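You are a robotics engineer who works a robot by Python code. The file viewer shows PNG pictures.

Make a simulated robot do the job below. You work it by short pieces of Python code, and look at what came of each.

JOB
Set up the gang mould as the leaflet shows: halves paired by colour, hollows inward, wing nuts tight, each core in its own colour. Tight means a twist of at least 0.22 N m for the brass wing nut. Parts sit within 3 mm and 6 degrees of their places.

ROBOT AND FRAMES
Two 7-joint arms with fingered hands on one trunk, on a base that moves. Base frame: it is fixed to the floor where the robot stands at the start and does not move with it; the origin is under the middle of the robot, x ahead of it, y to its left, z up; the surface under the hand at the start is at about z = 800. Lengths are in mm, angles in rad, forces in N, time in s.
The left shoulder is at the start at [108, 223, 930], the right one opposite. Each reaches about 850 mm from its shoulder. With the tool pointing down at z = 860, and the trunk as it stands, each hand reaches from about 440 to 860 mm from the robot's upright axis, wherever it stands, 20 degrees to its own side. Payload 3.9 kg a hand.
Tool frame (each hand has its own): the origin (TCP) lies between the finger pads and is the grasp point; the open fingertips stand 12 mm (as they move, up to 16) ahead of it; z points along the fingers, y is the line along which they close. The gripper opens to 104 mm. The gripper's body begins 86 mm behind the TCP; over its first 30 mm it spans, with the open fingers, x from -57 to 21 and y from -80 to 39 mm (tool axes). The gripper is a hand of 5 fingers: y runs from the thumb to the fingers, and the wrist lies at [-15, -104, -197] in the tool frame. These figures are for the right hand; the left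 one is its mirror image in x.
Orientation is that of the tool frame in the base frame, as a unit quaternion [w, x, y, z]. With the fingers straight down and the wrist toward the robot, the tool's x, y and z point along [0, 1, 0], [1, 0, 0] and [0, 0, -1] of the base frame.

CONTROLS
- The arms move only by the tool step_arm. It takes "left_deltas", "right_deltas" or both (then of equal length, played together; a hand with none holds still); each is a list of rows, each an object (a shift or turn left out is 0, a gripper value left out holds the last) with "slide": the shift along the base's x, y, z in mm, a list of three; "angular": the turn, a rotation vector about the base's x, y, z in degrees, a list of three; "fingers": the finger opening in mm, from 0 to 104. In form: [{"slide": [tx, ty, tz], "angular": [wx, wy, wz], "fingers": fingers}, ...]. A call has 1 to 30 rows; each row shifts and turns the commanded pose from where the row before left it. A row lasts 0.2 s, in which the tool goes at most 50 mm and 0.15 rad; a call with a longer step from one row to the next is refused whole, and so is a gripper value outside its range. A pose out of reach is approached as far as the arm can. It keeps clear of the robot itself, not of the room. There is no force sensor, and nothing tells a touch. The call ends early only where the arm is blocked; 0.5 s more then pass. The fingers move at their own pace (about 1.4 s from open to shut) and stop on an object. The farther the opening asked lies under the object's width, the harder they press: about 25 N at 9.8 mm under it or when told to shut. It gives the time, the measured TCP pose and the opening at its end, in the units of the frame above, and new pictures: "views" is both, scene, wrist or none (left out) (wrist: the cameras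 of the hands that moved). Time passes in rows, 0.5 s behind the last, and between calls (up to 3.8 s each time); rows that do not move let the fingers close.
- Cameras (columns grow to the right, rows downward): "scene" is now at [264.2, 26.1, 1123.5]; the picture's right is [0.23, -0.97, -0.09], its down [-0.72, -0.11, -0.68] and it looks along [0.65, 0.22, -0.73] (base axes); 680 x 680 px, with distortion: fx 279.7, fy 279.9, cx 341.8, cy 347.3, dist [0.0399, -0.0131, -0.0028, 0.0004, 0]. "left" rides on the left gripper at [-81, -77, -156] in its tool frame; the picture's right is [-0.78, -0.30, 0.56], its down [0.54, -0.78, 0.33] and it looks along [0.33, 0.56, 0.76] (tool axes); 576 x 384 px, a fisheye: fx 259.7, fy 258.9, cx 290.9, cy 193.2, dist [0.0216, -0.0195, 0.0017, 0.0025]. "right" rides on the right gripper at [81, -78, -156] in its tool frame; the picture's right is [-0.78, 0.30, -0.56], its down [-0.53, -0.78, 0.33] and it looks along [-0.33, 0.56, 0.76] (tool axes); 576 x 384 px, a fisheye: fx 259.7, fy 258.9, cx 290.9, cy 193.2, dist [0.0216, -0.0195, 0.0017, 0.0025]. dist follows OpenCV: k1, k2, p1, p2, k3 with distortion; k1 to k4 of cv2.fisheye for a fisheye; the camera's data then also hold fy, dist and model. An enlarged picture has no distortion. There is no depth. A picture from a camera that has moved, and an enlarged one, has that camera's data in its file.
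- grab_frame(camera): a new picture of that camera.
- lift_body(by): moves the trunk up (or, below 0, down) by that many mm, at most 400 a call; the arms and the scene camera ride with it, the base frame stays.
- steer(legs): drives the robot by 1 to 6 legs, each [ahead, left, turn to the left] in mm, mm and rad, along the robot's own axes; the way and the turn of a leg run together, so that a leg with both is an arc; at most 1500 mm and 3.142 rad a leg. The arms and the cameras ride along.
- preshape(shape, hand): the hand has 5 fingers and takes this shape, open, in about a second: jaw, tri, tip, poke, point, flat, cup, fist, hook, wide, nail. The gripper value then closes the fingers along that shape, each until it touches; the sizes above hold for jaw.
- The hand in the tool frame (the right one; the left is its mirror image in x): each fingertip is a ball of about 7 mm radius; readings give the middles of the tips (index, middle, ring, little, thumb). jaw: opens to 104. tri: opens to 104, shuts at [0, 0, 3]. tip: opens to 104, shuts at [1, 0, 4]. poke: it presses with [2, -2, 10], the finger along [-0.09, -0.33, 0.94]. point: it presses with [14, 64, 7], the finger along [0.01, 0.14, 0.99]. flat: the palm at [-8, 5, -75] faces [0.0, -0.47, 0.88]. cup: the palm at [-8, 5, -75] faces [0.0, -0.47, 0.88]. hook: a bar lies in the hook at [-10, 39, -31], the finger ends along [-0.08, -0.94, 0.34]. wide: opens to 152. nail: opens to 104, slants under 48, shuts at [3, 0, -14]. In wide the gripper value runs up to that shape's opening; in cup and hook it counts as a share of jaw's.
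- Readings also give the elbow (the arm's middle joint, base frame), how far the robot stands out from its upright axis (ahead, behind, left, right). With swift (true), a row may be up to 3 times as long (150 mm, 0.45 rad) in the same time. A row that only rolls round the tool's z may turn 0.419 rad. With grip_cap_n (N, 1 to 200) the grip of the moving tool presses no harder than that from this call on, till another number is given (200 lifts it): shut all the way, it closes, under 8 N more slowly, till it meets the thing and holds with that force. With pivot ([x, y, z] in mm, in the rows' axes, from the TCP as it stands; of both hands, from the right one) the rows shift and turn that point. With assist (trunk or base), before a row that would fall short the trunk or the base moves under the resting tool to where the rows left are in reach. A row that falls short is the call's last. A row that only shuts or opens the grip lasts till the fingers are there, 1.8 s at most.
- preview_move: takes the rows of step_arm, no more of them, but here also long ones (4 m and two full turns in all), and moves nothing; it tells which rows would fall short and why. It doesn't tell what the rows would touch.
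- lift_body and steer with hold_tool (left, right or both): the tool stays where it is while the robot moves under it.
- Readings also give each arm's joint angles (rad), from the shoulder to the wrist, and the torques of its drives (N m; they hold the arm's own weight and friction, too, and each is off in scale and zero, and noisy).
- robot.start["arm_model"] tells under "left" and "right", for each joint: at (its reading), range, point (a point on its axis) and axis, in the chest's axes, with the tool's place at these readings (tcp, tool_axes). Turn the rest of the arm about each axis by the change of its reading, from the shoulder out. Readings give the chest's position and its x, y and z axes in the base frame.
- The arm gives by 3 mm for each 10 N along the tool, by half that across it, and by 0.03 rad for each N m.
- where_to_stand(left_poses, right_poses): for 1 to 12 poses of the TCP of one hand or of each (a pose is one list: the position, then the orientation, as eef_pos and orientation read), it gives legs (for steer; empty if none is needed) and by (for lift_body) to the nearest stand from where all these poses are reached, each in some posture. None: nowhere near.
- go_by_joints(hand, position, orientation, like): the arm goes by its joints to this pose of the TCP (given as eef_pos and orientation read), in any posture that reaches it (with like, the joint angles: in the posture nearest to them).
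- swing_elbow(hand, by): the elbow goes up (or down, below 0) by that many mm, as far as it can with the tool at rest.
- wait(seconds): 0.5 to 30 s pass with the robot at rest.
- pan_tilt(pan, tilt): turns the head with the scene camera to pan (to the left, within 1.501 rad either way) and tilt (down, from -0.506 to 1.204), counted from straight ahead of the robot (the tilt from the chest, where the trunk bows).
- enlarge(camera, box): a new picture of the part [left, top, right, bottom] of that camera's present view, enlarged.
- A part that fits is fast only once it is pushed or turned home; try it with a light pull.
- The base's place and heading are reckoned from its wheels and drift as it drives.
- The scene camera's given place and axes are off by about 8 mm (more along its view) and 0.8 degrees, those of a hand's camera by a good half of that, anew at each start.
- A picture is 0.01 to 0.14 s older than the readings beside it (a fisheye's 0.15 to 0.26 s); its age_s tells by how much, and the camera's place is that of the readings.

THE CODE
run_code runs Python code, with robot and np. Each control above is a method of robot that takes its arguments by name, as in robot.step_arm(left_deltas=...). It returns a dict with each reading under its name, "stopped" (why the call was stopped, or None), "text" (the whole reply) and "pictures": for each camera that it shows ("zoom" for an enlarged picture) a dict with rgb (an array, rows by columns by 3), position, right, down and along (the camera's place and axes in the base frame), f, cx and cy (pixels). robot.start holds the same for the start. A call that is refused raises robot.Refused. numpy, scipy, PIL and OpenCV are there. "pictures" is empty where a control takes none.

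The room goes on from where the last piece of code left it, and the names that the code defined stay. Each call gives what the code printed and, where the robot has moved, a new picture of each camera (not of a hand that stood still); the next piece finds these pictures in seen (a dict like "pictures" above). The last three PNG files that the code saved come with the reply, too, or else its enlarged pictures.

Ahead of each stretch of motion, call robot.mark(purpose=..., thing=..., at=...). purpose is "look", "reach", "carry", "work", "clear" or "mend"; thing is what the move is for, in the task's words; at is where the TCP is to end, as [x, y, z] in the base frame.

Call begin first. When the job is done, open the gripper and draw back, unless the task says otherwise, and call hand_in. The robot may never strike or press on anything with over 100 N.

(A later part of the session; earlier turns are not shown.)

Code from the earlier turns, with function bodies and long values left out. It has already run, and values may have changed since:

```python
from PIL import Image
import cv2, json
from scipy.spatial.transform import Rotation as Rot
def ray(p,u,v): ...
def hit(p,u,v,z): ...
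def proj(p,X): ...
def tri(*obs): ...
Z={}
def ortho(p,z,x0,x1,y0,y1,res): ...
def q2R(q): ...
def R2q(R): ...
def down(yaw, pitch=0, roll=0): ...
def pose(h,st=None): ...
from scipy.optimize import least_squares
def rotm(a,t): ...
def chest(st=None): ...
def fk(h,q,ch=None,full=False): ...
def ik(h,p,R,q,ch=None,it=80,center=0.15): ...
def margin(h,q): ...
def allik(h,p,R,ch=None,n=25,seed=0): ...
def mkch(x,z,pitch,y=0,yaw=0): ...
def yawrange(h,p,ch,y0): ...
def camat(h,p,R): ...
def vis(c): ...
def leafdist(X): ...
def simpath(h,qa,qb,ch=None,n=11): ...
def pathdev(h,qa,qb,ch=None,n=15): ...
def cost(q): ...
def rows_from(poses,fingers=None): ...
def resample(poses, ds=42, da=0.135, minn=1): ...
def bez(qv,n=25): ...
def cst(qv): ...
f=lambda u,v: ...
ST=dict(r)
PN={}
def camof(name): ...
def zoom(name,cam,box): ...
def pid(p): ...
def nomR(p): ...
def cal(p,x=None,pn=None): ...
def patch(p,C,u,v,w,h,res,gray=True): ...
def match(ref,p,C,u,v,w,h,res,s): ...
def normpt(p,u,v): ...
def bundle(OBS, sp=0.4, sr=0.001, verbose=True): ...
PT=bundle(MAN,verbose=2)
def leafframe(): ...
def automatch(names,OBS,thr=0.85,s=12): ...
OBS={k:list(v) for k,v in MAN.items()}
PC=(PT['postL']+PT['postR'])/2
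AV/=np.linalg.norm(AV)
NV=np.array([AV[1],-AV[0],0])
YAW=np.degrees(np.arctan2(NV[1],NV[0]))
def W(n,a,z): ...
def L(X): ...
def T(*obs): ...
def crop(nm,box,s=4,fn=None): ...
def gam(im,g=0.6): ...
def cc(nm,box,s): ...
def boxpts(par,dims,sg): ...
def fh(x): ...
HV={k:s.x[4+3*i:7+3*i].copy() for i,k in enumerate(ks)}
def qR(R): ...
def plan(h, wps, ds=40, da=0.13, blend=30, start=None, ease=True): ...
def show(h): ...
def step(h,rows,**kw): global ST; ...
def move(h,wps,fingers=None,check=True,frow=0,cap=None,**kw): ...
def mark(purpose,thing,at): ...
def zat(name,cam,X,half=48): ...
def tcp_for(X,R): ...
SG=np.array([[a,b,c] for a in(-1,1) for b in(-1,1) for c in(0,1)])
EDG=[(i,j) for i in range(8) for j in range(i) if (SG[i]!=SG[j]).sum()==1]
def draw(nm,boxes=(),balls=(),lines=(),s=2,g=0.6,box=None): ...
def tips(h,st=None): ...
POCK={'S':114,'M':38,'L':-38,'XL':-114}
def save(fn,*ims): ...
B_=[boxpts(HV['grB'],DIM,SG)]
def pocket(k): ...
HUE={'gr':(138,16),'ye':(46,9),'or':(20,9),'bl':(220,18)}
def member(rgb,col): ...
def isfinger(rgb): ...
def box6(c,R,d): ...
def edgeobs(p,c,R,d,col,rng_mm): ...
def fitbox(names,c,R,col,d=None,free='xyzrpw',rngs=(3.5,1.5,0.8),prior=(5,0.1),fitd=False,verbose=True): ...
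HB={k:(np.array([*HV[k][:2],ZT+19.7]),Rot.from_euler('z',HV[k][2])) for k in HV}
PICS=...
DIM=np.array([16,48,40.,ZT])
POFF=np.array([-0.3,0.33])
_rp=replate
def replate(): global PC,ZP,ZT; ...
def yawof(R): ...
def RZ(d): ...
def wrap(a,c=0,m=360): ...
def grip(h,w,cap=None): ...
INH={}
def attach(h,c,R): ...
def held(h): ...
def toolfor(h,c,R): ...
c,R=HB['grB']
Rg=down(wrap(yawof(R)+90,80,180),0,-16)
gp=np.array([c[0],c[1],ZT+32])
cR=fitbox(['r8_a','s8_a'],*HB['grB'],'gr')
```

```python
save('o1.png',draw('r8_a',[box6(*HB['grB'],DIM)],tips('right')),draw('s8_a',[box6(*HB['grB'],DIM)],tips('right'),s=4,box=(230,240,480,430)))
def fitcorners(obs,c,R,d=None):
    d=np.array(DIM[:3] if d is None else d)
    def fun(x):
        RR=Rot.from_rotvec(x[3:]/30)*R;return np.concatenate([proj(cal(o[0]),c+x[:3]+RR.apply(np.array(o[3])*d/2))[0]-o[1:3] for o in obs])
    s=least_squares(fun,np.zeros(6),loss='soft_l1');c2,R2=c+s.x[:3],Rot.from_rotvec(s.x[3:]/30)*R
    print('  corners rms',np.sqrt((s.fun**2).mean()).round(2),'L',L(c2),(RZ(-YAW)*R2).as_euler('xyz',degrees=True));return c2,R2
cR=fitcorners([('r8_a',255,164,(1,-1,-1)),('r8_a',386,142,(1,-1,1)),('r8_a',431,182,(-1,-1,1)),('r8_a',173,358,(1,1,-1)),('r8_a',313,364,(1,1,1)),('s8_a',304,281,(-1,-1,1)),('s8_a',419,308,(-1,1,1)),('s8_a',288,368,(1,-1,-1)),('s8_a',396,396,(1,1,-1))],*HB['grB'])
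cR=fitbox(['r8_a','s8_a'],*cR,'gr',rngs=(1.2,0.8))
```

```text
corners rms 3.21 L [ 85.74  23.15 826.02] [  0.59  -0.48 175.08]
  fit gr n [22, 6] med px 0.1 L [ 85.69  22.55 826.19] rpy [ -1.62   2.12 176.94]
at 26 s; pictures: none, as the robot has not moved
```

View /workdir/runs/start0/o1.png

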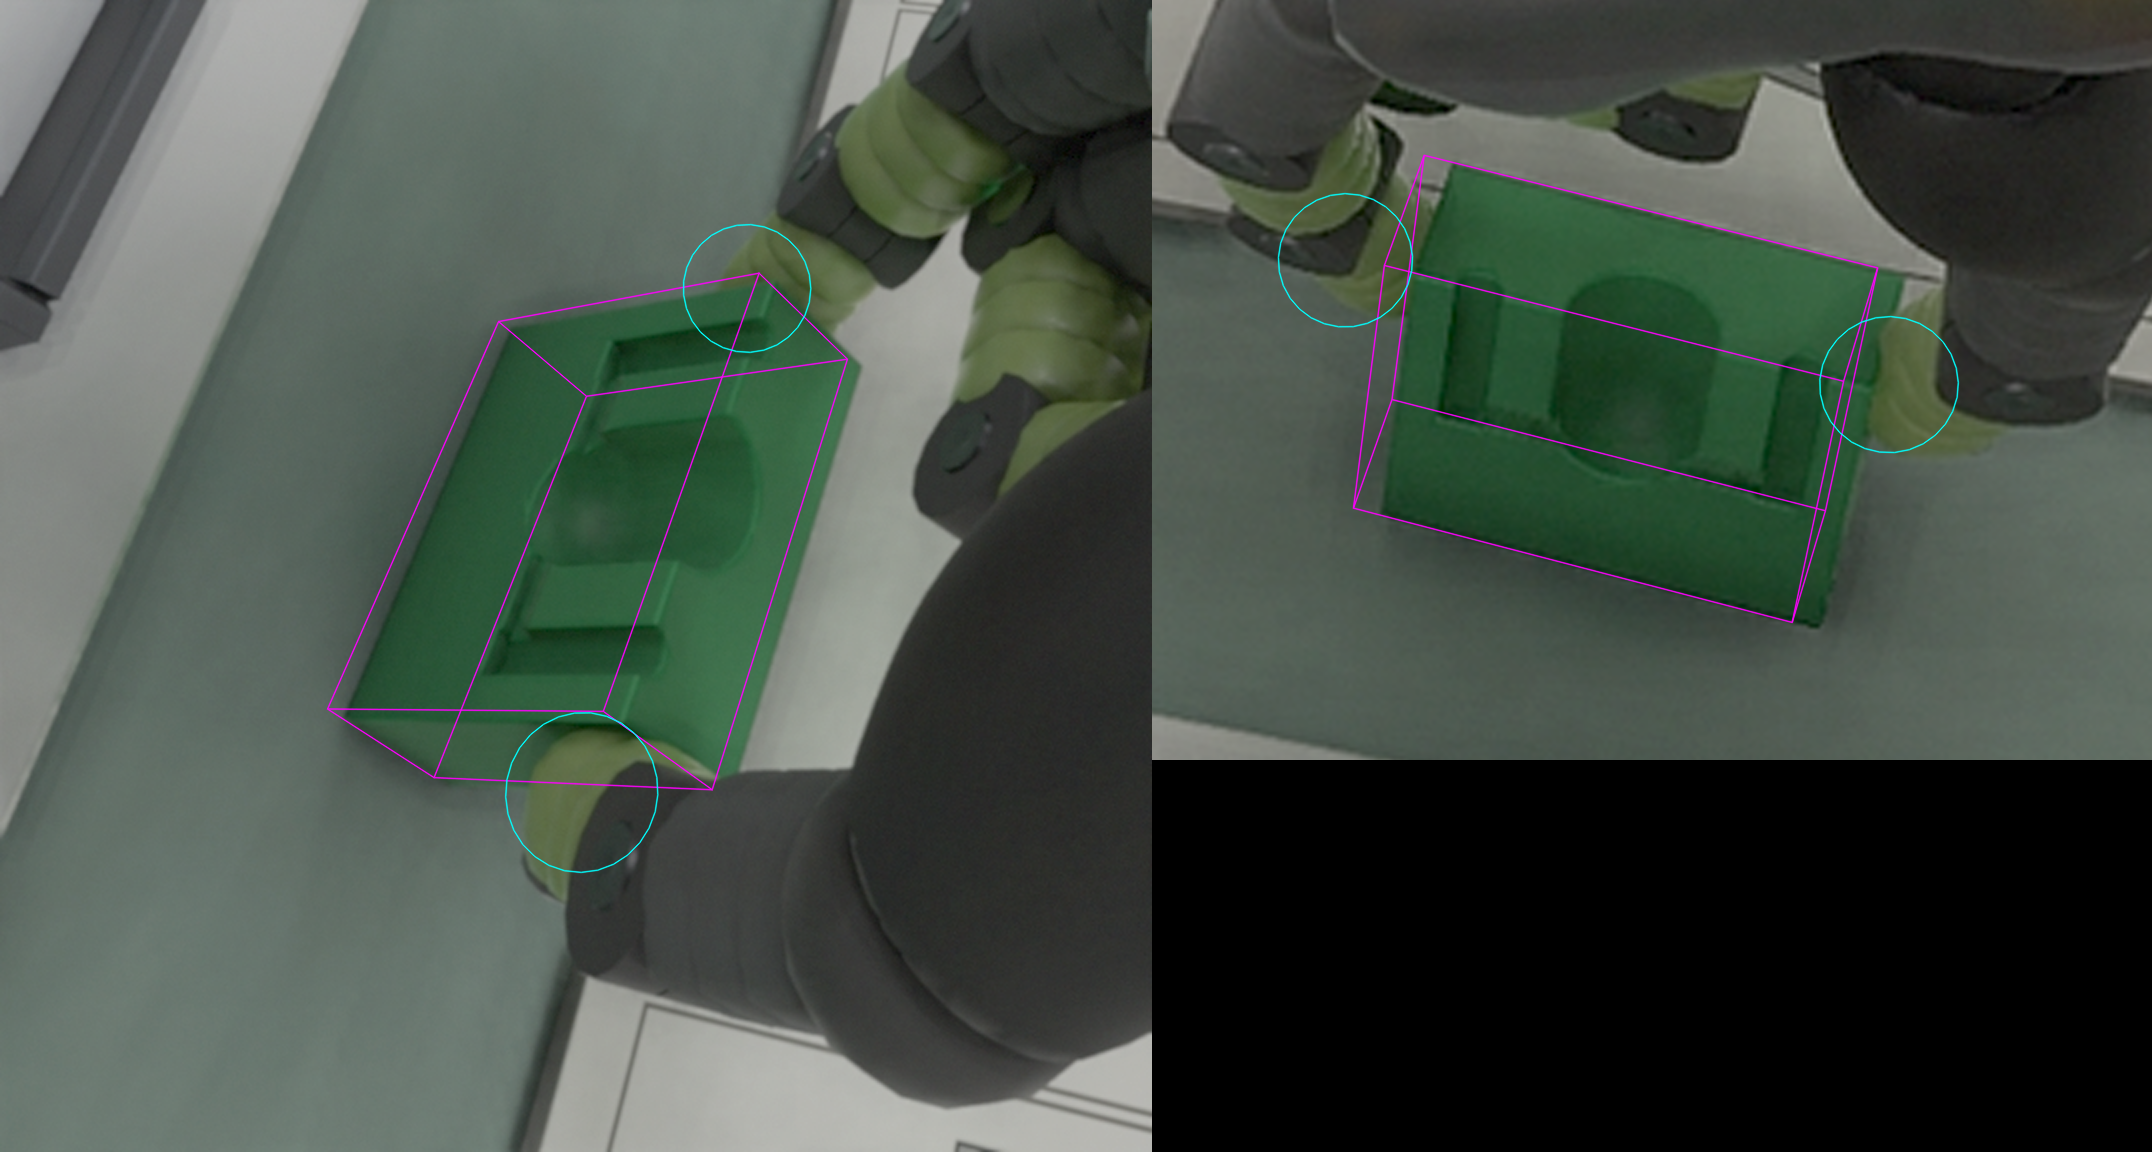

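```python
for n in ['S6','s6_pl1','s7_a_full','s7_a','s8_a_full','s8_a','r7_a_full','r7_a','r7_b','r8_a_full','r8_a']:
    p=Z[n];print(n,p['position'],(nomR(Z['S6' if n[0] in 'sS' else 'r7_a']).inv()*nomR(p)).as_rotvec()*1e3,p['age_s'])
print(ST['chest position'],ST['chest axes'],ST['head pan, tilt'],ST['robot x, y, heading'])
zoom('r8_b','right',[60,100,260,300]);zoom('r8_c','right',[300,80,470,250]);zoom('r8_d','right',[250,270,420,384]);zoom('s8_b','scene',[290,180,510,400]);zoom('s8_c','scene',[295,325,410,440]);zoom('s8_d','scene',[380,330,495,445])
automatch(['r8_a','r8_b','r8_c','r8_d','s8_a','s8_b','s8_c','s8_d'],OBS,s=16)
PT.update(bundle(OBS,sp=0.6,sr=0.003,verbose=2));replate()
save('a1.png',draw('r8_a',[box6(*HB['grB'],DIM)],tips('right'),s=1),draw('s8_a',[box6(*HB['grB'],DIM)],tips('right'),s=3,box=(230,240,480,430)))
```

```text
S6 [  99.4    7.6 1355.2] [0. 0. 0.] 0.041
s6_pl1 [  99.4    7.6 1355.2] [0. 0. 0.] 0.041
s7_a_full [ 100.9    9.5 1355. ] [-1.35  0.95 -0.94] 0.02
s7_a [ 100.9    9.5 1355. ] [-1.35  0.95 -0.94] 0.02
s8_a_full [ 100.9    9.6 1355. ] [-1.35  0.98 -0.9 ] 0.017
s8_a [ 100.9    9.6 1355. ] [-1.35  0.98 -0.9 ] 0.017
r7_a_full [ 409.7 -101.   997.2] [0. 0. 0.] 0.206
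r7_a [ 409.7 -101.   997.2] [0. 0. 0.] 0.206
r7_b [ 409.7 -101.   997.2] [0. 0. 0.] 0.206
r8_a_full [414.9 -99.1 965.4] [-13.57   3.32  13.59] 0.203
r8_a [414.9 -99.1 965.4] [-13.57   3.32  13.59] 0.203
[-14.4, 0.6, 1159.7] [[0.9987, 0.0, -0.0518], [0.0, 1.0, -0.0008], [0.0518, 0.0008, 0.9987]] [0.099, 0.85] [0.8, 0.1, 0.002]
scene rot mrad [ 13.16 -10.    -4.76] shift [  5.56   0.72 -11.85] sd [2.42 2.22 2.2  0.81 1.42 1.01]
left rot mrad [-1.22 -1.06  3.2 ] shift [ 0.17  0.13 -1.45] sd [5.03 5.   4.63 2.39 2.46 2.1 ]
right rot mrad [0.63 0.94 4.81] shift [ 0.86 -0.05 -0.89] sd [2.9  2.64 2.58 1.13 0.95 1.07]
   left [ 350.   197.2 1239.5] [ 0.09 -0.73 -0.52 -0.05 -0.03  0.02]
   left [ 352.   199.1 1237. ] [-0.02  0.11  0.85  0.03  0.01 -0.  ]
   left [ 352.5  199.  1236.9] [-0.29  0.43  0.26  0.02  0.02 -0.05]
   right [ 285.8   12.2 1212.1] [ 0.19  0.83  0.76  0.12  0.01 -0.28]
   right [ 323.7 -380.8 1084.3] [ 0.07 -1.42 -0.74 -0.29  0.03 -0.03]
   right [ 409.7 -101.   997.2] [-0.03  2.78  1.84  0.97 -0.44  0.77]
   right [414.9 -99.1 965.4] [-0.18 -2.59 -1.15 -0.83  0.39 -0.44]
   right [ 640.8 -608.6  945.3] [ 0.06  0.57  0.17  0.05  0.01 -0.03]
   scene [  99.4    7.6 1355.2] [-0.2  -0.81  0.02 -0.12 -0.03 -0.06]
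   scene [ 100.9    9.5 1355. ] [-0.11 -1.14  0.23 -0.05  0.02 -0.04]
   scene [ 100.9    9.6 1355. ] [-0.08 -0.83  0.03 -0.09 -0.03  0.02]
   scene [ 224.9  -84.1 1140.6] [ 1.33 -0.23 -0.07 -0.18 -0.12  0.18]
   scene [ 236.1   77.3 1136.4] [-0.96  1.51 -0.06  0.14  0.06 -0.07]
   scene [ 253.6  -32.4 1114. ] [ 0.63  0.46  0.32  0.12 -0.09 -0.09]
   scene [ 264.2   26.1 1123.5] [ 0.21  0.4  -0.77  0.22  0.18 -0.02]
n 278 rms 0.23274373912380653 {'R5': 0.5, 'S0': 0.3, 'S1': 0.3, 'S2': 0.1, 'S3': 0.2, 'a': 0.2, 'b': 0.3, 'c': 0.0, 'l6_left': 0.3, 'l_plate': 0.4, 'l_rack': 0.1, 'r4_plate': 0.4, 'r5_leaf': 0.1, 'r5_near': 0.2, 'r5_plate': 0.1, 'r7_a_full': 0.5, 'r7_b': 0.7, 'r7_c': 0.3, 'r8_b': 0.5, 'r8_c': 0.1, 'r8_d': 0.2, 'r_left': 0.4, 'r_plate': 0.3, 's2_parts': 0.3, 's2_shelf': 0.2, 's3_leaf': 0.1, 's3_plate': 0.4, 's6_leaf': 0.1, 's6_pl1': 0.1, 's6_pl2': 0.2, 's6_rack': 0.1, 's7_a': 0.1, 's8_a': 0.1, 's8_b': 0.1, 's8_c': 0.1, 's8_d': 0.1, 's_left': 0.3, 's_mid': 0.3, 's_rack': 0.3, 's_right': 0.3}
at 26 s; pictures: a1.png
```

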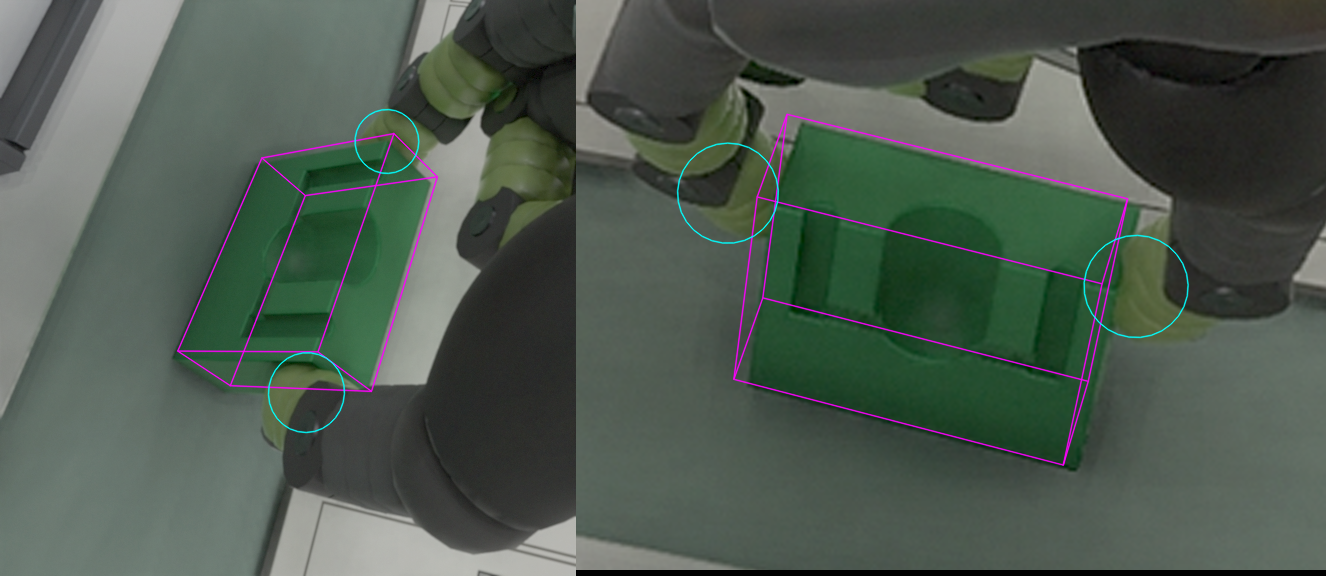

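```python
def truepose(nm,p,R):
    # correct a TCP reading by the registration of the hand picture taken at the same time
    a=cal(nm,pn=np.zeros(6));b=cal(nm)
    dR=nomR(b)*nomR(a).inv()
    return b['position']+dR.apply(np.array(p)-a['position']),dR*R
t7=truepose('r7_a',[546.0,-50.2,870.3],Rg)[0];t8=truepose('r8_a',pose('right')[0],Rg)[0]
print(t7,t8,t8-t7,'commanded',tcp_for(gp,Rg)-[546.0,-50.2,870.3])
cR=fitbox(['r8_a','s8_a'],HB['grB'][0]-AV*2,HB['grB'][1],'gr',rngs=(2,1.2,0.8))
print({k:L(PT[k]) for k in ('postL','postR','labS','labM','labL','labXL')},PC,ZP)
```

```text
[547.21 -49.24 870.96] [549.66 -49.48 835.25] [  2.45  -0.24 -35.71] commanded [  4.03   0.37 -33.47]
  fit gr n [23, 14] med px 0.15 L [ 87.09  23.47 820.91] rpy [ -1.26  -0.41 176.58] 
{'postL': array([  0.35, 171.78, 871.71]), 'postR': array([   0.4 , -172.27,  872.63]), 'labS': array([-31.95, 113.61, 811.57]), 'labM': array([-32.11,  37.88, 811.43]), 'labL': array([-31.88, -38.57, 811.44]), 'labXL': array([ -32.09, -114.61,  811.37])} [460.89 -62.59   0.  ] 811.4515738926289
at 26 s; pictures: none, as the robot has not moved
```

```python
attach('right',*cR)
CNT=[10]
def register(names,sp=0.9,sr=0.003):
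    # pose correction of new pictures against the known map
    O={};automatch(names,O,s=16)
    for pd in {pid(Z[n]) for n in names}:
        ob=[(k,o) for k in O for o in O[k] if pid(Z[o[0]])==pd and k in PT]
        ns=[n for n in names if pid(Z[n])==pd];sc=np.array([sr]*3+[sp]*3)*(0.4 if pd[0]=='scene' else 1)
        x=np.zeros(6)
        for it,rg_ in enumerate((2.5,1.0)):
            def fun(x):
                ps={n:cal(n,pn=x*sc) for n in ns};r=[(proj(ps[o[0]],PT[k])[0]-o[1:3])/0.8 for k,o in ob]
                r+=[((proj(ps[n],X)-u)*nn_).sum(1)/2.0 for n,X,u,nn_ in ed]
                return np.r_[np.concatenate(r) if r else [],x]
            ed=[]
            if it==1:
                for n in ns:
                    if 'dist' in Z[n]:continue
                    for k in POCK:
                        c_=W(0,POCK[k],ZP+5.95);e=edgeobs(cal(n,pn=x*sc),c_,RZ(YAW),[40.8,56.95,11.9],'dark',rg_)
                        if len(e)>3: ed.append((n,c_+RZ(YAW).apply(np.array([o[0] for o in e])*[20.4,28.47,5.95]),np.array([o[1] for o in e]),np.array([o[2] for o in e])))
            s=least_squares(fun,x,loss='cauchy',f_scale=2.5 if it==0 else 1.5);x=s.x
        PN[pd]=x*sc;print('  reg',pd[0],'pts',len(ob),'edges',sum(len(e[1]) for e in ed),'corr',PN[pd]*[1e3,1e3,1e3,1,1,1],'med',np.median(np.abs(s.fun)).round(2))
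def look(h,X,half=70,extra=True):
    CNT[0]+=1;t=f'{h[0]}{CNT[0]}';s_=f's{CNT[0]}';names=[]
    if extra:
        for i,b in enumerate([[40,40,240,240],[40,184,240,384],[200,10,400,210],[220,214,390,384]]):
            if h=='left':b=[576-b[2],b[1],576-b[0],b[3]]
            zoom(f'{t}_x{i}',h,b);names.append(f'{t}_x{i}')
        zat(s_+'_x','scene',W(60,0,850),100);names.append(s_+'_x')
    zat(t,h,X,half);zat(s_,'scene',X,57);register(names+[t,s_]);return [t,s_]
def slot(k,side,dz,dn=0): return W((8.3 if side=='B' else -8.2)+dn,POCK[k],ZP+20+dz),RZ(YAW+(180 if side=='B' else 0))
def measure(h,col,k=None,side=None,fn='m.png'):
    c,R=held(h);N=look(h,c-[0,0,8]);cR=fitbox(N,c,R,col,rngs=(4,2,1,0.8),prior=(3,0.04));attach(h,*cR)
    B_=[box6(*cR,DIM)]+([pocket(k)] if k else [])
    u=proj(cal(N[1]),c)[0].astype(int)
    save(f'm{CNT[0]}.png',draw(N[0],B_,s=1),draw(N[1],B_,s=2,box=(max(0,u[0]-160),max(0,u[1]-144),u[0]+160,u[1]+144)))
    if k: print('  off slot',L(cR[0])-L(slot(k,side,0)[0]),'rot',RZ(-YAW).apply((cR[1]*slot(k,side,0)[1].inv()).as_rotvec(degrees=True)))
    return cR
pt,Rt=toolfor('right',*slot('M','B',15,-1));p,R=pose('right')
mark("carry","green back half",toolfor('right',*slot('M','B',0))[0])
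move('right',[(p+[-4,0,40],R),(pt+[0,0,14],Rt),(pt,Rt)],ds=28,blend=20)
cR=measure('right','gr','M','B')
```

```text
right t 27.9 tcp [474.5 -23.7 862.2] L [  7.98  40.42 862.2 ] w 41.9 q [1.396, 0.606, -1.611, 1.826, 1.171, -0.798, -0.188] stopped None
   err [ 1.07 -1.01  0.73] [-0.21 -0.18 -0.26] rows 6
  reg scene pts 28 edges 142 corr [-0.15 -0.89 -0.06 -0.13  0.03 -0.13] med 0.09
  reg right pts 6 edges 215 corr [ 4.01 -0.19  0.41 -2.2   0.12 -1.83] med 0.15
  fit gr n [29, 15] med px 0.28 L [  7.84  37.38 847.35] rpy [  1.21   0.92 177.93] 
  off slot [-0.46 -0.62 15.9 ] rot [-1.22 -0.9  -2.08]
at 28 s; pictures: scene, right, m11.png
```

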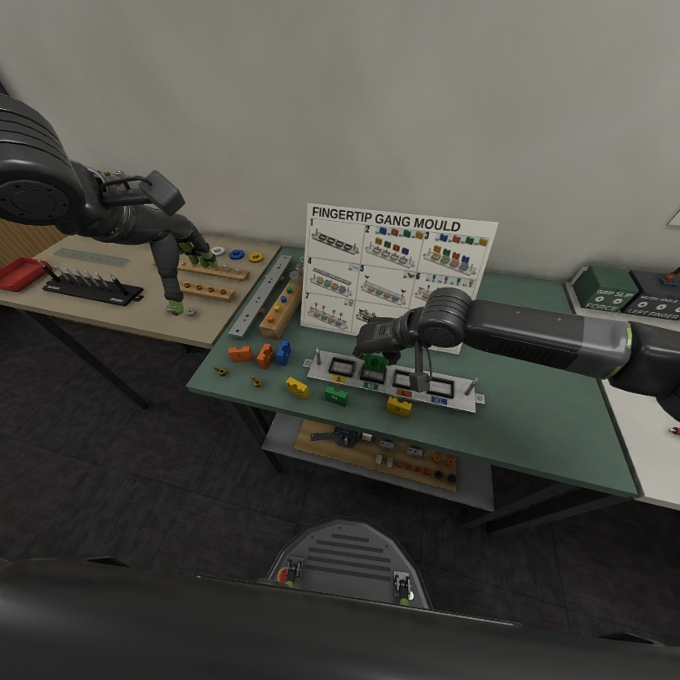

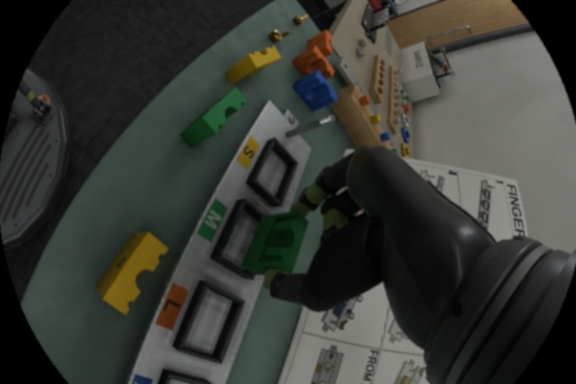

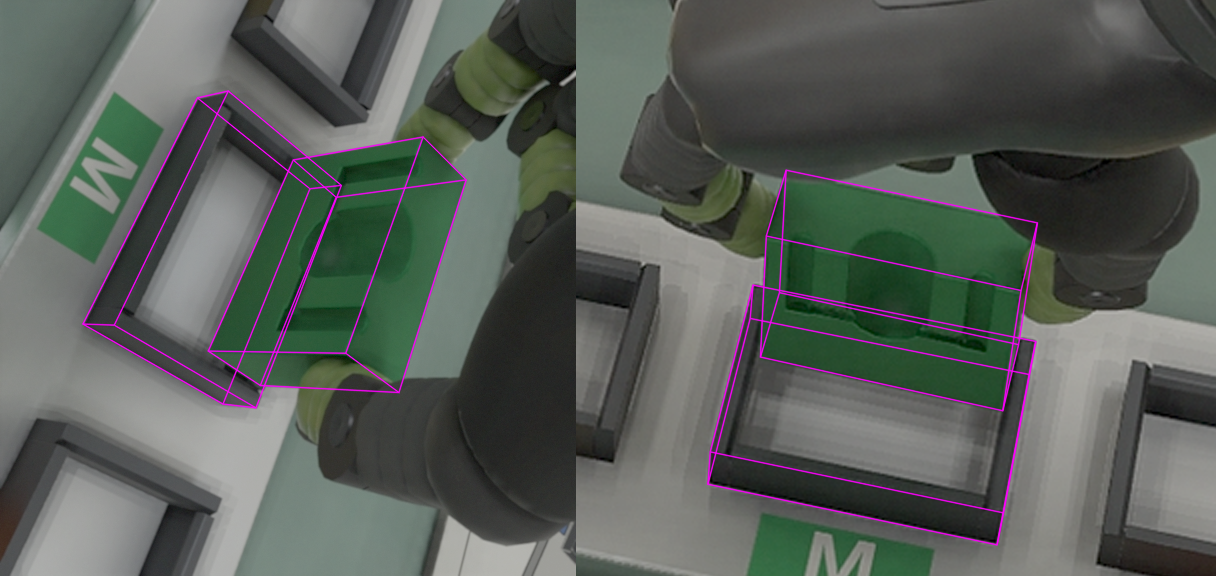

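```python
def path(h,poses,**kw):
    step(h,rows_from([pose(h)]+list(poses)),**kw);show(h)
def insert(h,k,side,zs,dns):
    path(h,[toolfor(h,*slot(k,side,z,dn)) for z,dn in zip(zs,dns)])
insert('right','M','B',[14.5,12,8,4,1,0],[-1,-1,-1,-0.5,0.3,0.3])
cR=measure('right','gr','M','B')
```

```text
right t 29.4 tcp [473.2 -23.6 847.2] L [  6.68  40.34 847.2 ] w 41.9 q [1.386, 0.609, -1.641, 1.792, 1.227, -0.728, -0.269] stopped None
  reg scene pts 29 edges 138 corr [-0.07 -0.85 -0.07 -0.12  0.   -0.08] med 0.09
  reg right pts 7 edges 220 corr [ 0.35 -0.23  0.14  0.08  0.19 -1.51] med 0.15
  fit gr n [25, 22] med px 0.41 L [  7.44  37.06 834.58] rpy [  -6.94    8.23 -174.14] 
  off slot [-0.86 -0.94  3.13] rot [ 7.35 -7.86  6.34]
at 29 s; pictures: scene, right, m12.png
```

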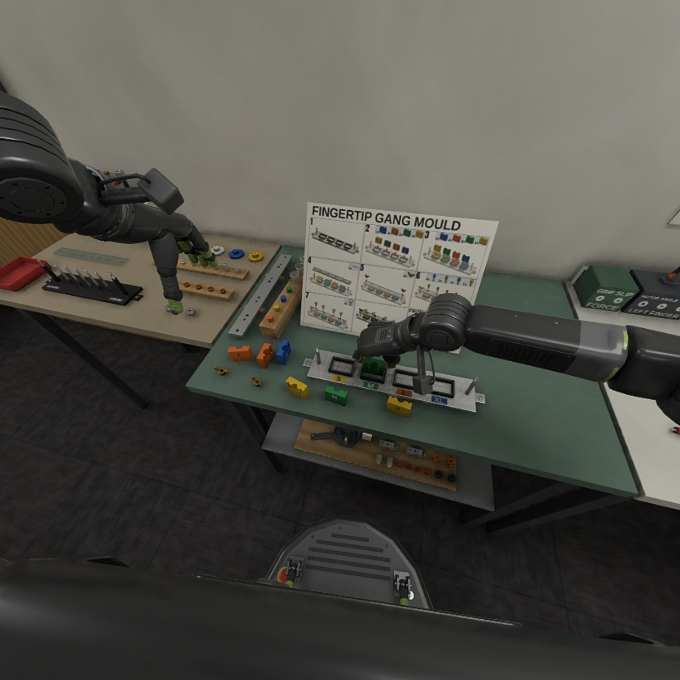

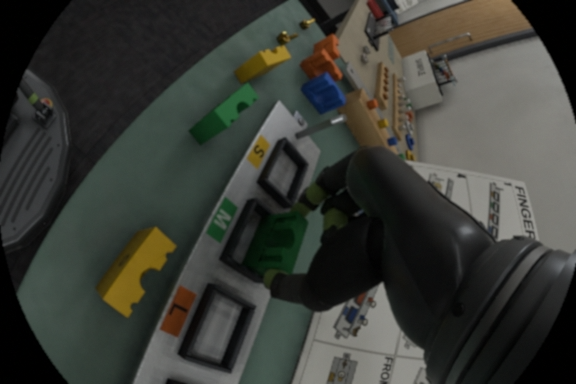

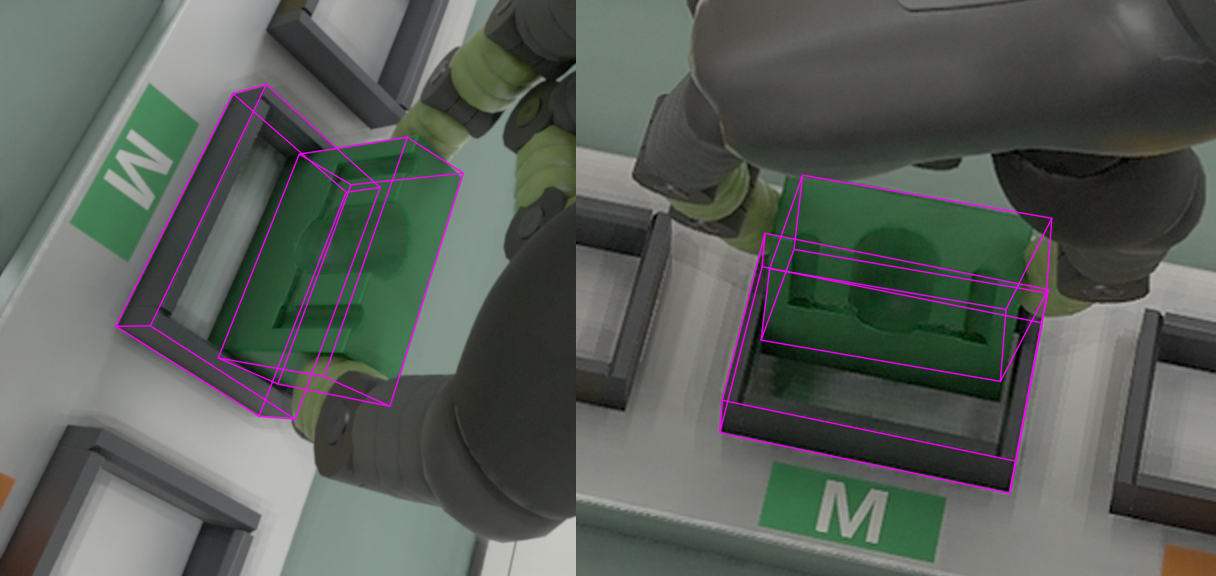

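```python
def hidden_by_walls(o,X):
    # is X hidden from o by a pocket wall?
    l0,l1=L(o),L(X)
    if l1[2]>ZP+12:return False
    t=(ZP+12-l1[2])/(l0[2]-l1[2]);q=l1+t*(l0-l1)
    for a in POCK.values():
        if abs(l1[0])<18 and abs(l1[1]-a)<26: return not(abs(q[0])<16.5 and abs(q[1]-a)<24.5)
    return False
def edgeobs2(p,c,R,d,col,rng_mm):
    V=box6(c,R,d);uv=proj(p,V);H,Wd=p['rgb'].shape[:2];o=p['position'];out=[]
    S2=SG*[1,1,2]-[0,0,1];lo_=R.inv().apply(o-c)
    ppm=p['f']/((c-o)@p['along']);rp=max(3,rng_mm*ppm);ts=np.arange(-rp-4,rp+4.01,0.5)
    im=cv2.GaussianBlur(p['rgb'].astype(np.float32),(0,0),1.0);lg=np.log(im+12);cen=uv.mean(0)
    for a,b in EDG:
        ax=[k for k in range(3) if S2[a][k]==S2[b][k]];vs=[lo_[k]*S2[a][k]>d[k]/2 for k in ax]
        if not any(vs):continue
        crease=all(vs)
        e=uv[b]-uv[a];Ln=np.linalg.norm(e)
        if Ln<10:continue
        n=np.array([e[1],-e[0]])/Ln
        if n@(uv[a]-cen)<0:n=-n
        ee=[]
        for t in np.linspace(0.08,0.92,int(np.clip(Ln/9,4,16))):
            l=S2[a]*(1-t)+S2[b]*t
            if l[0]==1 and l[2]==1 and abs(l[1])<0.85:continue
            X=V[a]*(1-t)+V[b]*t
            if hidden_by_walls(o,X):continue
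            u=proj(p,X)[0];S=(u+ts[:,None]*n).astype(np.float32)
            if S.min()<1 or S[:,0].max()>Wd-2 or S[:,1].max()>H-2:continue
            acc=0;accl=0
            for k in(-2,0,2):
                S_=(S+k*e/Ln).astype(np.float32);acc=acc+cv2.remap(im,S_[None,:,0],S_[None,:,1],cv2.INTER_LINEAR)/3
            pr=acc;m=member(pr,col)[0];fg=isfinger(pr)[0];hs=cv2.cvtColor((pr/255.).astype(np.float32),cv2.COLOR_RGB2HSV)[0]
            fg=(np.abs(hs[:,0]-80)<22)&(hs[:,1]>0.35)
            g=np.r_[0,np.linalg.norm(pr[0,2:]-pr[0,:-2],axis=1),0]
            best=None
            for j in range(7,len(ts)-7):
                if g[j]<g[j-1] or g[j]<g[j+1] or g[j]<(1.0 if crease else 1.5):continue
                if not m[j-7:j-4].all() or fg[j+5:j+8].any():continue
                if crease!=bool(m[j+5:j+8].all()):continue
                sc=g[j]*np.exp(-(ts[j]/rp)**2)
                if best is None or sc>best[0]:best=(sc,j)
            if best:
                j=best[1];w=g[j-2:j+3]**2;out.append((l,u+n*(ts[j-2:j+3]@w/w.sum()),n,ppm))
    return out
_eo=edgeobs
def edgeobs(p,c,R,d,col,rng_mm): return _eo(p,c,R,d,col,rng_mm) if col=='dark' else edgeobs2(p,c,R,d,col,rng_mm)
TRUE={}
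def tpose(h):
    t=TRUE.get(h)
    return t[1] if t and t[0]==ST['time_s'] else pose(h)
def attach(h,c,R):
    p,Rt=tpose(h);INH[h]=(Rt.inv().apply(c-p),Rt.inv()*R)
def held(h):
    p,Rt=tpose(h);return p+Rt.apply(INH[h][0]),Rt*INH[h][1]
_look=look
def look(h,X,half=70,extra=True):
    N=_look(h,X,half,extra);TRUE[h]=(ST['time_s'],truepose(N[0],*pose(h)));print('  true-read',TRUE[h][1][0]-pose(h)[0]);return N
def offslot(cR,k,side): print('  off slot',L(cR[0])-L(slot(k,side,0)[0]),'rot',RZ(-YAW).apply((cR[1]*slot(k,side,0)[1].inv()).as_rotvec(degrees=True)))
def measure(h,col,k=None,side=None,rngs=(2.5,1.2,0.7)):
    c,R=held(h);N=look(h,c-[0,0,8]);c,R=held(h);cR=fitbox(N,c,R,col,rngs=rngs,prior=(2,0.03));attach(h,*cR)
    B_=[box6(*cR,DIM)]+([pocket(k)] if k else [])
    u=proj(cal(N[1]),c)[0].astype(int)
    save(f'm{CNT[0]}.png',draw(N[0],B_,s=1),draw(N[1],B_,s=2,box=(max(0,u[0]-160),max(0,u[1]-144),u[0]+160,u[1]+144)))
    if k: offslot(cR,k,side)
    return cR
def path(h,poses,**kw):
    step(h,rows_from([tpose(h)]+list(poses)),**kw);show(h)
c11=fitbox(['r11','s11'],*slot('M','B',15.9,-0.5),'gr',rngs=(2,1,0.7),prior=(2,0.03));offslot(c11,'M','B')
a,b=cal('r11'),cal('r12');dR=nomR(b)*nomR(a).inv();c12=(b['position']+dR.apply(c11[0]-a['position']),dR*c11[1]);offslot(c12,'M','B')
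c12=fitbox(['r12','s12'],*c12,'gr',rngs=(1.5,0.7),prior=(2,0.03));offslot(c12,'M','B')
save('a2.png',draw('r12',[box6(*c12,DIM)],s=1),draw('s12',[box6(*c12,DIM)],s=2,box=(180,200,500,488)))
```

```text
fit gr n [58, 38] med px 0.29 L [  7.94  37.36 847.22] rpy [  0.94   0.85 178.37] 
  off slot [-0.36 -0.64 15.76] rot [-0.96 -0.84 -1.64]
  off slot [-0.17  1.18  0.44] rot [0.42 0.18 0.23]
  fit gr n [43, 27] med px 0.52 L [  7.46  38.65 832.62] rpy [  0.75  -0.5  178.96] 
  off slot [-0.84  0.65  1.16] rot [-0.74  0.51 -1.03]
at 29 s; pictures: a2.png
```

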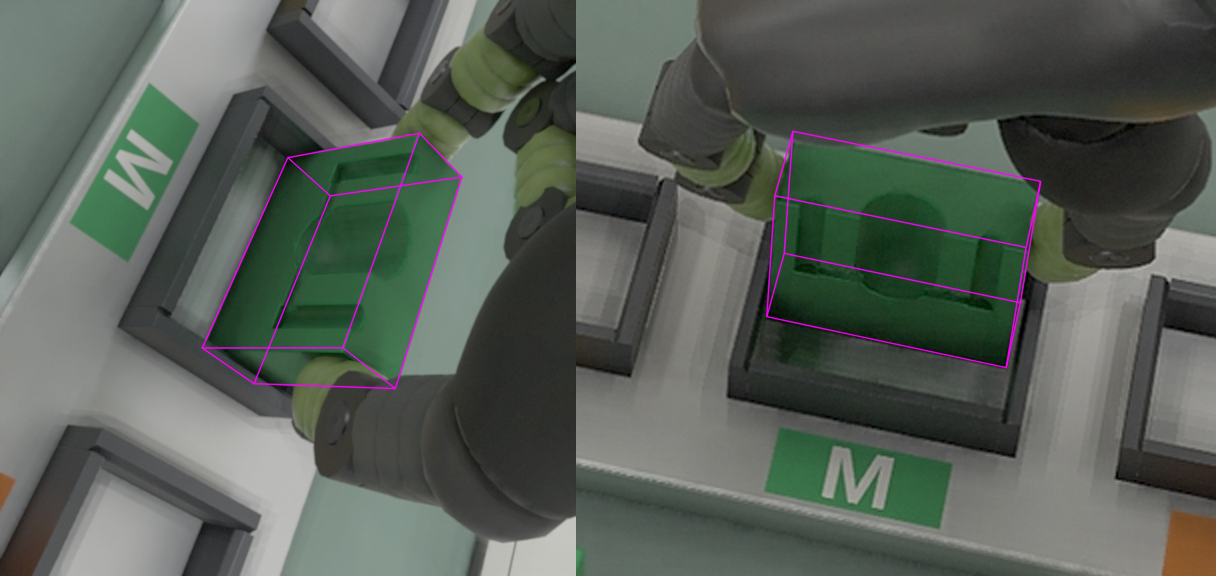

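```python
def rel(h,rows,**kw):
    out=[]
    for r_ in rows:
        d={'slide':[float(x) for x in NV*r_[0]+AV*r_[1]+np.array([0,0,r_[2]])]}
        if len(r_)>3:d['fingers']=float(r_[3])
        out.append(d)
    step(h,out,**kw);show(h)
rel('right',[(1.2,0,-0.4)])
p,R=pose('right');mark("clear","green back half",p+[0,-90,70])
grip('right',58)
move('right',[(p+[0,0,28],R),(W(-20,-150,925),down(70,0,-10))],blend=15)
zat('s13','scene',W(0,38,830),57);register(['s13'])
PL={}
PL['grB']=fitbox(['s13'],*slot('M','B',0),'gr',free='xyw',rngs=(2,1,0.7));offslot(PL['grB'],'M','B')
```

```text
right t 30.1 tcp [474.7 -22.5 845.9] L [  8.01  41.64 845.9 ] w 41.9 q [1.386, 0.607, -1.641, 1.789, 1.23, -0.728, -0.271] stopped None
right t 31.6 tcp [474.8 -22.5 847.2] L [  8.11  41.65 847.2 ] w 58.8 q [1.386, 0.607, -1.639, 1.789, 1.23, -0.728, -0.271] stopped None
   tips [-0.5, 35.7, 4.1] [-0.1, -36.7, 3.1]
right t 34.1 tcp [ 420.6 -210.9  925.9] L [ -18.94 -152.52  925.9 ] w 58.6 q [1.491, 1.204, -1.539, 2.084, 1.576, -0.857, -0.44] stopped None
   err [ 0.7  -2.64  0.9 ] [-0.25 -0.09  0.21] rows 7
  reg scene pts 3 edges 156 corr [-0.2  -0.88  0.05 -0.1   0.02 -0.07] med 0.06
  fit gr n [39] med px 0.06 L [  7.78  38.43 831.45] rpy [   0.      0.   -179.26] 
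  off slot [-0.52  0.43  0.  ] rot [0.   0.   0.74]
at 34 s; pictures: scene, right, 123_zoom.png
```

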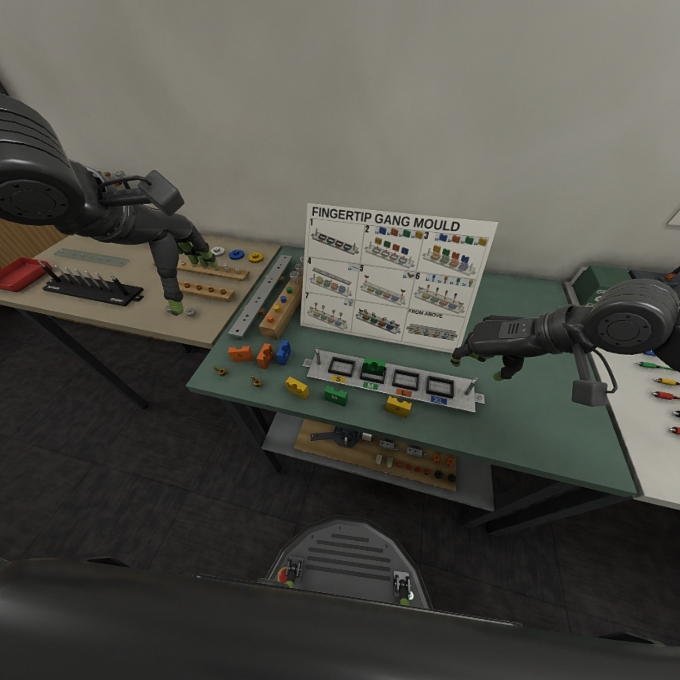

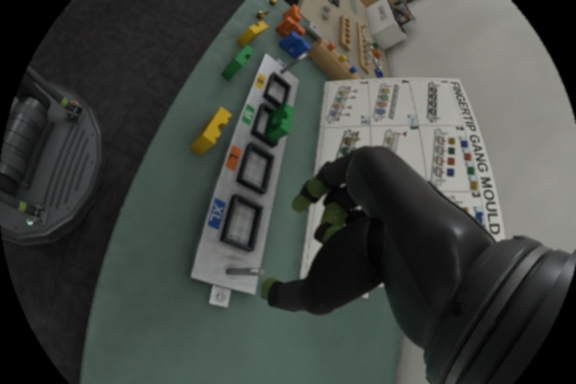

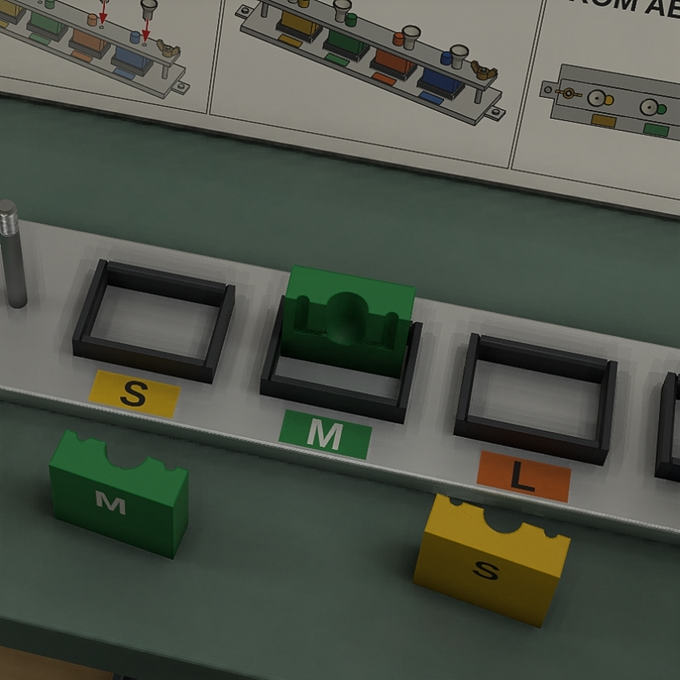

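```python
zoom('r13_a','right',[170,40,330,200]);zoom('r13_b','right',[170,160,330,320]);zoom('r13_c','right',[310,60,510,260])
automatch(['r13_a','r13_b','r13_c'],OBS,s=16)
c,R=HB['yeB'];Rg=down(wrap(yawof(R)+90,-100,180),0,12);print(Rg.apply([[1,0,0],[0,0,1]]))
gp=np.array([c[0],c[1],ZT+32]);pre=tcp_for(gp+[0,0,75],Rg)
qa=np.array(ST['left_joint angles'])
for q in allik('left',pre,Rg):print(q,margin('left',q),fk('left',q,full=True)[2][3].round(),np.round(pathdev('left',qa,q)))
qb,e,a=ik('left',pre,Rg,np.array([1.3,1.0,-1.4,2.0,1.5,-0.8,-0.6]));simpath('left',qa,qb)
```

```text
[[ 0.89 -0.41  0.21]
 [ 0.19 -0.09 -0.98]]
[ 1.12  0.89 -1.09  1.87  1.81 -1.29 -1.22] 0.6398513832479584 [ 219.  468. 1064.] [142. 195. 900. 434.]
[ 1.33  0.94 -1.37  1.87 -1.22  1.14  1.88] 0.6398462533838654 [ 224.  476. 1106.] [139. 212. 900. 535.]
[-0.97  2.44  0.63  1.87 -0.4   0.66  1.31] 0.12719843817476972 [ 250.  426. 1281.] [136. 176. 900. 402.]
[-1.13  2.32  0.86  1.87  2.45 -0.75 -1.61] 0.026584471776801788 [ 243.  453. 1239.] [ 23. 206. 900. 228.]
0.0 [ 426.  280. 1084.] elbow [  94.  485. 1345.] wrist [ 321.  295. 1281.] leaf 270.0 minz 1074.0
0.1 [ 416.  333. 1077.] elbow [  64.  510. 1315.] wrist [ 316.  346. 1276.] leaf 297.0 minz 1065.0
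0.2 [ 403.  368. 1058.] elbow [  43.  529. 1279.] wrist [ 310.  387. 1261.] leaf 315.0 minz 1045.0
0.3 [ 392.  385. 1032.] elbow [  32.  542. 1237.] wrist [ 308.  417. 1237.] leaf 317.0 minz 1017.0
0.4 [ 386.  384. 1002.] elbow [  33.  550. 1195.] wrist [ 313.  433. 1207.] leaf 303.0 minz 986.0
0.5 [385. 366. 972.] elbow [  45.  551. 1154.] wrist [ 324.  435. 1176.] leaf 279.0 minz 957.0
0.6 [389. 334. 947.] elbow [  68.  546. 1118.] wrist [ 343.  421. 1148.] leaf 246.0 minz 934.0
0.7 [395. 292. 929.] elbow [  99.  534. 1089.] wrist [ 365.  393. 1126.] leaf 208.0 minz 919.0
0.8 [401. 243. 917.] elbow [ 137.  517. 1070.] wrist [ 388.  353. 1112.] leaf 195.0 minz 905.0
0.9 [404. 192. 912.] elbow [ 178.  495. 1062.] wrist [ 409.  304. 1106.] leaf 200.0 minz 900.0
1.0 [404. 143. 911.] elbow [ 219.  468. 1066.] wrist [ 424.  249. 1107.] leaf 212.0 minz 900.0
at 34 s; pictures: 125_zoom.png, 126_zoom.png, 127_zoom.png
```

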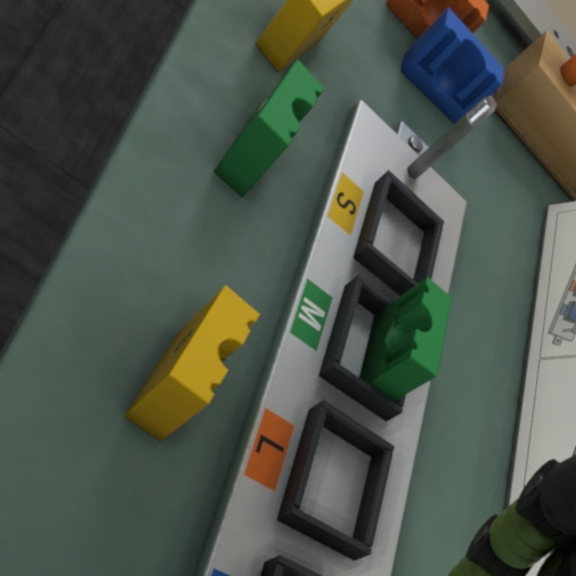

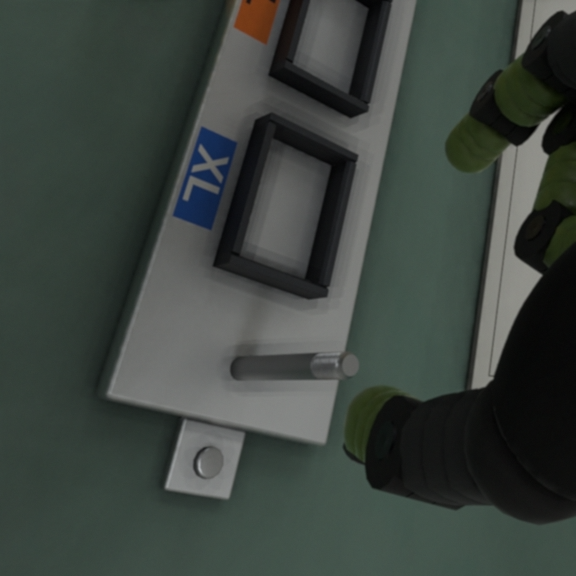

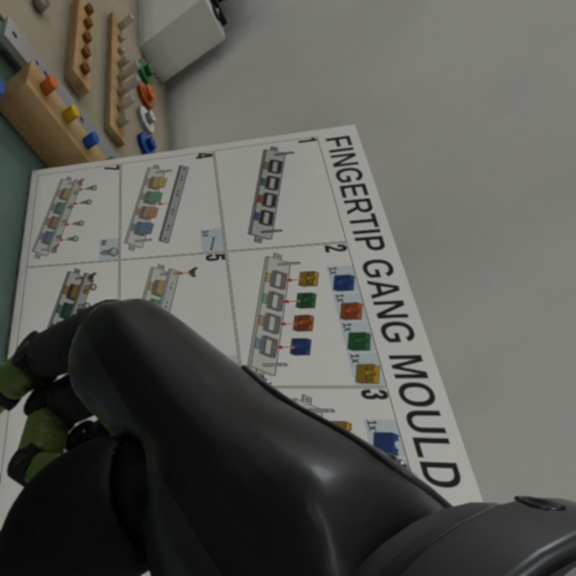

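```python
mark("reach","yellow back half",tcp_for(gp,Rg))
r=robot.preshape(shape='tip',hand='left');ST=dict(r)
r=robot.go_by_joints(hand='left',position=list(map(float,pre)),orientation=R2q(Rg),like=list(map(float,qb)));ST=dict(r);show('left')
def harvest(h,tag):
    names=[]
    for i,b in enumerate([[40,20,240,220],[40,184,240,384],[200,10,400,210],[220,214,390,384],[340,10,540,210]]):
        if h=='left':b=[576-b[2],b[1],576-b[0],b[3]]
        zoom(f'{tag}_x{i}',h,b);names.append(f'{tag}_x{i}')
    automatch(names,OBS,s=16);return names
harvest('left','l14');Z['L14']=dict(robot.grab_frame(camera='left')['pictures']['left'],cam='left')
for n in ['r11_x0','r11_x1','r11_x2','r11_x3','r11','r12_x0','r12_x1','r12_x2','r12_x3','r12']: automatch([n],OBS,s=16)
PT.update(bundle(OBS,sp=0.9,sr=0.003,verbose=1));replate();print(PC,ZP,YAW)
save('a3.png',Z['l14_x0']['rgb'],Z['l14_x1']['rgb'])
```

```text
left t 38.7 tcp [404.6 142.9 910.6] L [-84.75 195.48 910.6 ] w 98.4 q [1.1, 0.894, -1.058, 1.887, 1.798, -1.3, -1.208] stopped None
scene rot mrad [ 13.   -11.79  -5.52] shift [  5.36   1.28 -11.06] sd [2.4  2.25 2.17 0.94 1.4  1.07]
left rot mrad [-0.25  0.16  5.39] shift [-0.88  0.99  0.65] sd [4.39 4.04 3.19 1.81 1.86 1.39]
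right rot mrad [0.79 0.38 4.31] shift [-0.21 -0.65 -0.68] sd [2.43 2.39 2.38 1.12 0.81 1.04]
n 327 rms 0.2212475481712461 {'R5': 0.5, 'S0': 0.3, 'S1': 0.3, 'S2': 0.1, 'S3': 0.2, 'a': 0.3, 'b': 0.3, 'c': 0.1, 'l14_x0': 0.2, 'l14_x1': 0.4, 'l14_x3': 0.2, 'l6_left': 0.4, 'l_plate': 0.3, 'l_rack': 0.1, 'r11_x0': 0.2, 'r11_x1': 0.1, 'r11_x2': 0.3, 'r12': 0.1, 'r12_x0': 0.3, 'r12_x1': 0.2, 'r12_x2': 0.1, 'r12_x3': 0.0, 'r13_a': 0.3, 'r13_b': 0.3, 'r13_c': 0.1, 'r4_plate': 0.4, 'r5_leaf': 0.1, 'r5_near': 0.3, 'r5_plate': 0.1, 'r7_a_full': 0.5, 'r7_b': 0.5, 'r7_c': 0.4, 'r8_b': 0.2, 'r8_c': 0.1, 'r8_d': 0.1, 'r_left': 0.4, 'r_plate': 0.3, 's2_parts': 0.3, 's2_shelf': 0.2, 's3_leaf': 0.1, 's3_plate': 0.4, 's6_leaf': 0.1, 's6_pl1': 0.1, 's6_pl2': 0.2, 's6_rack': 0.1, 's7_a': 0.1, 's8_a': 0.2, 's8_b': 0.1, 's8_c': 0.1, 's8_d': 0.1, 's_left': 0.3, 's_mid': 0.4, 's_rack': 0.4, 's_right': 0.3}
[461.09 -61.33   0.  ] 810.5975798064637 -8.15380726023068
at 39 s; pictures: scene, left, a3.png
```

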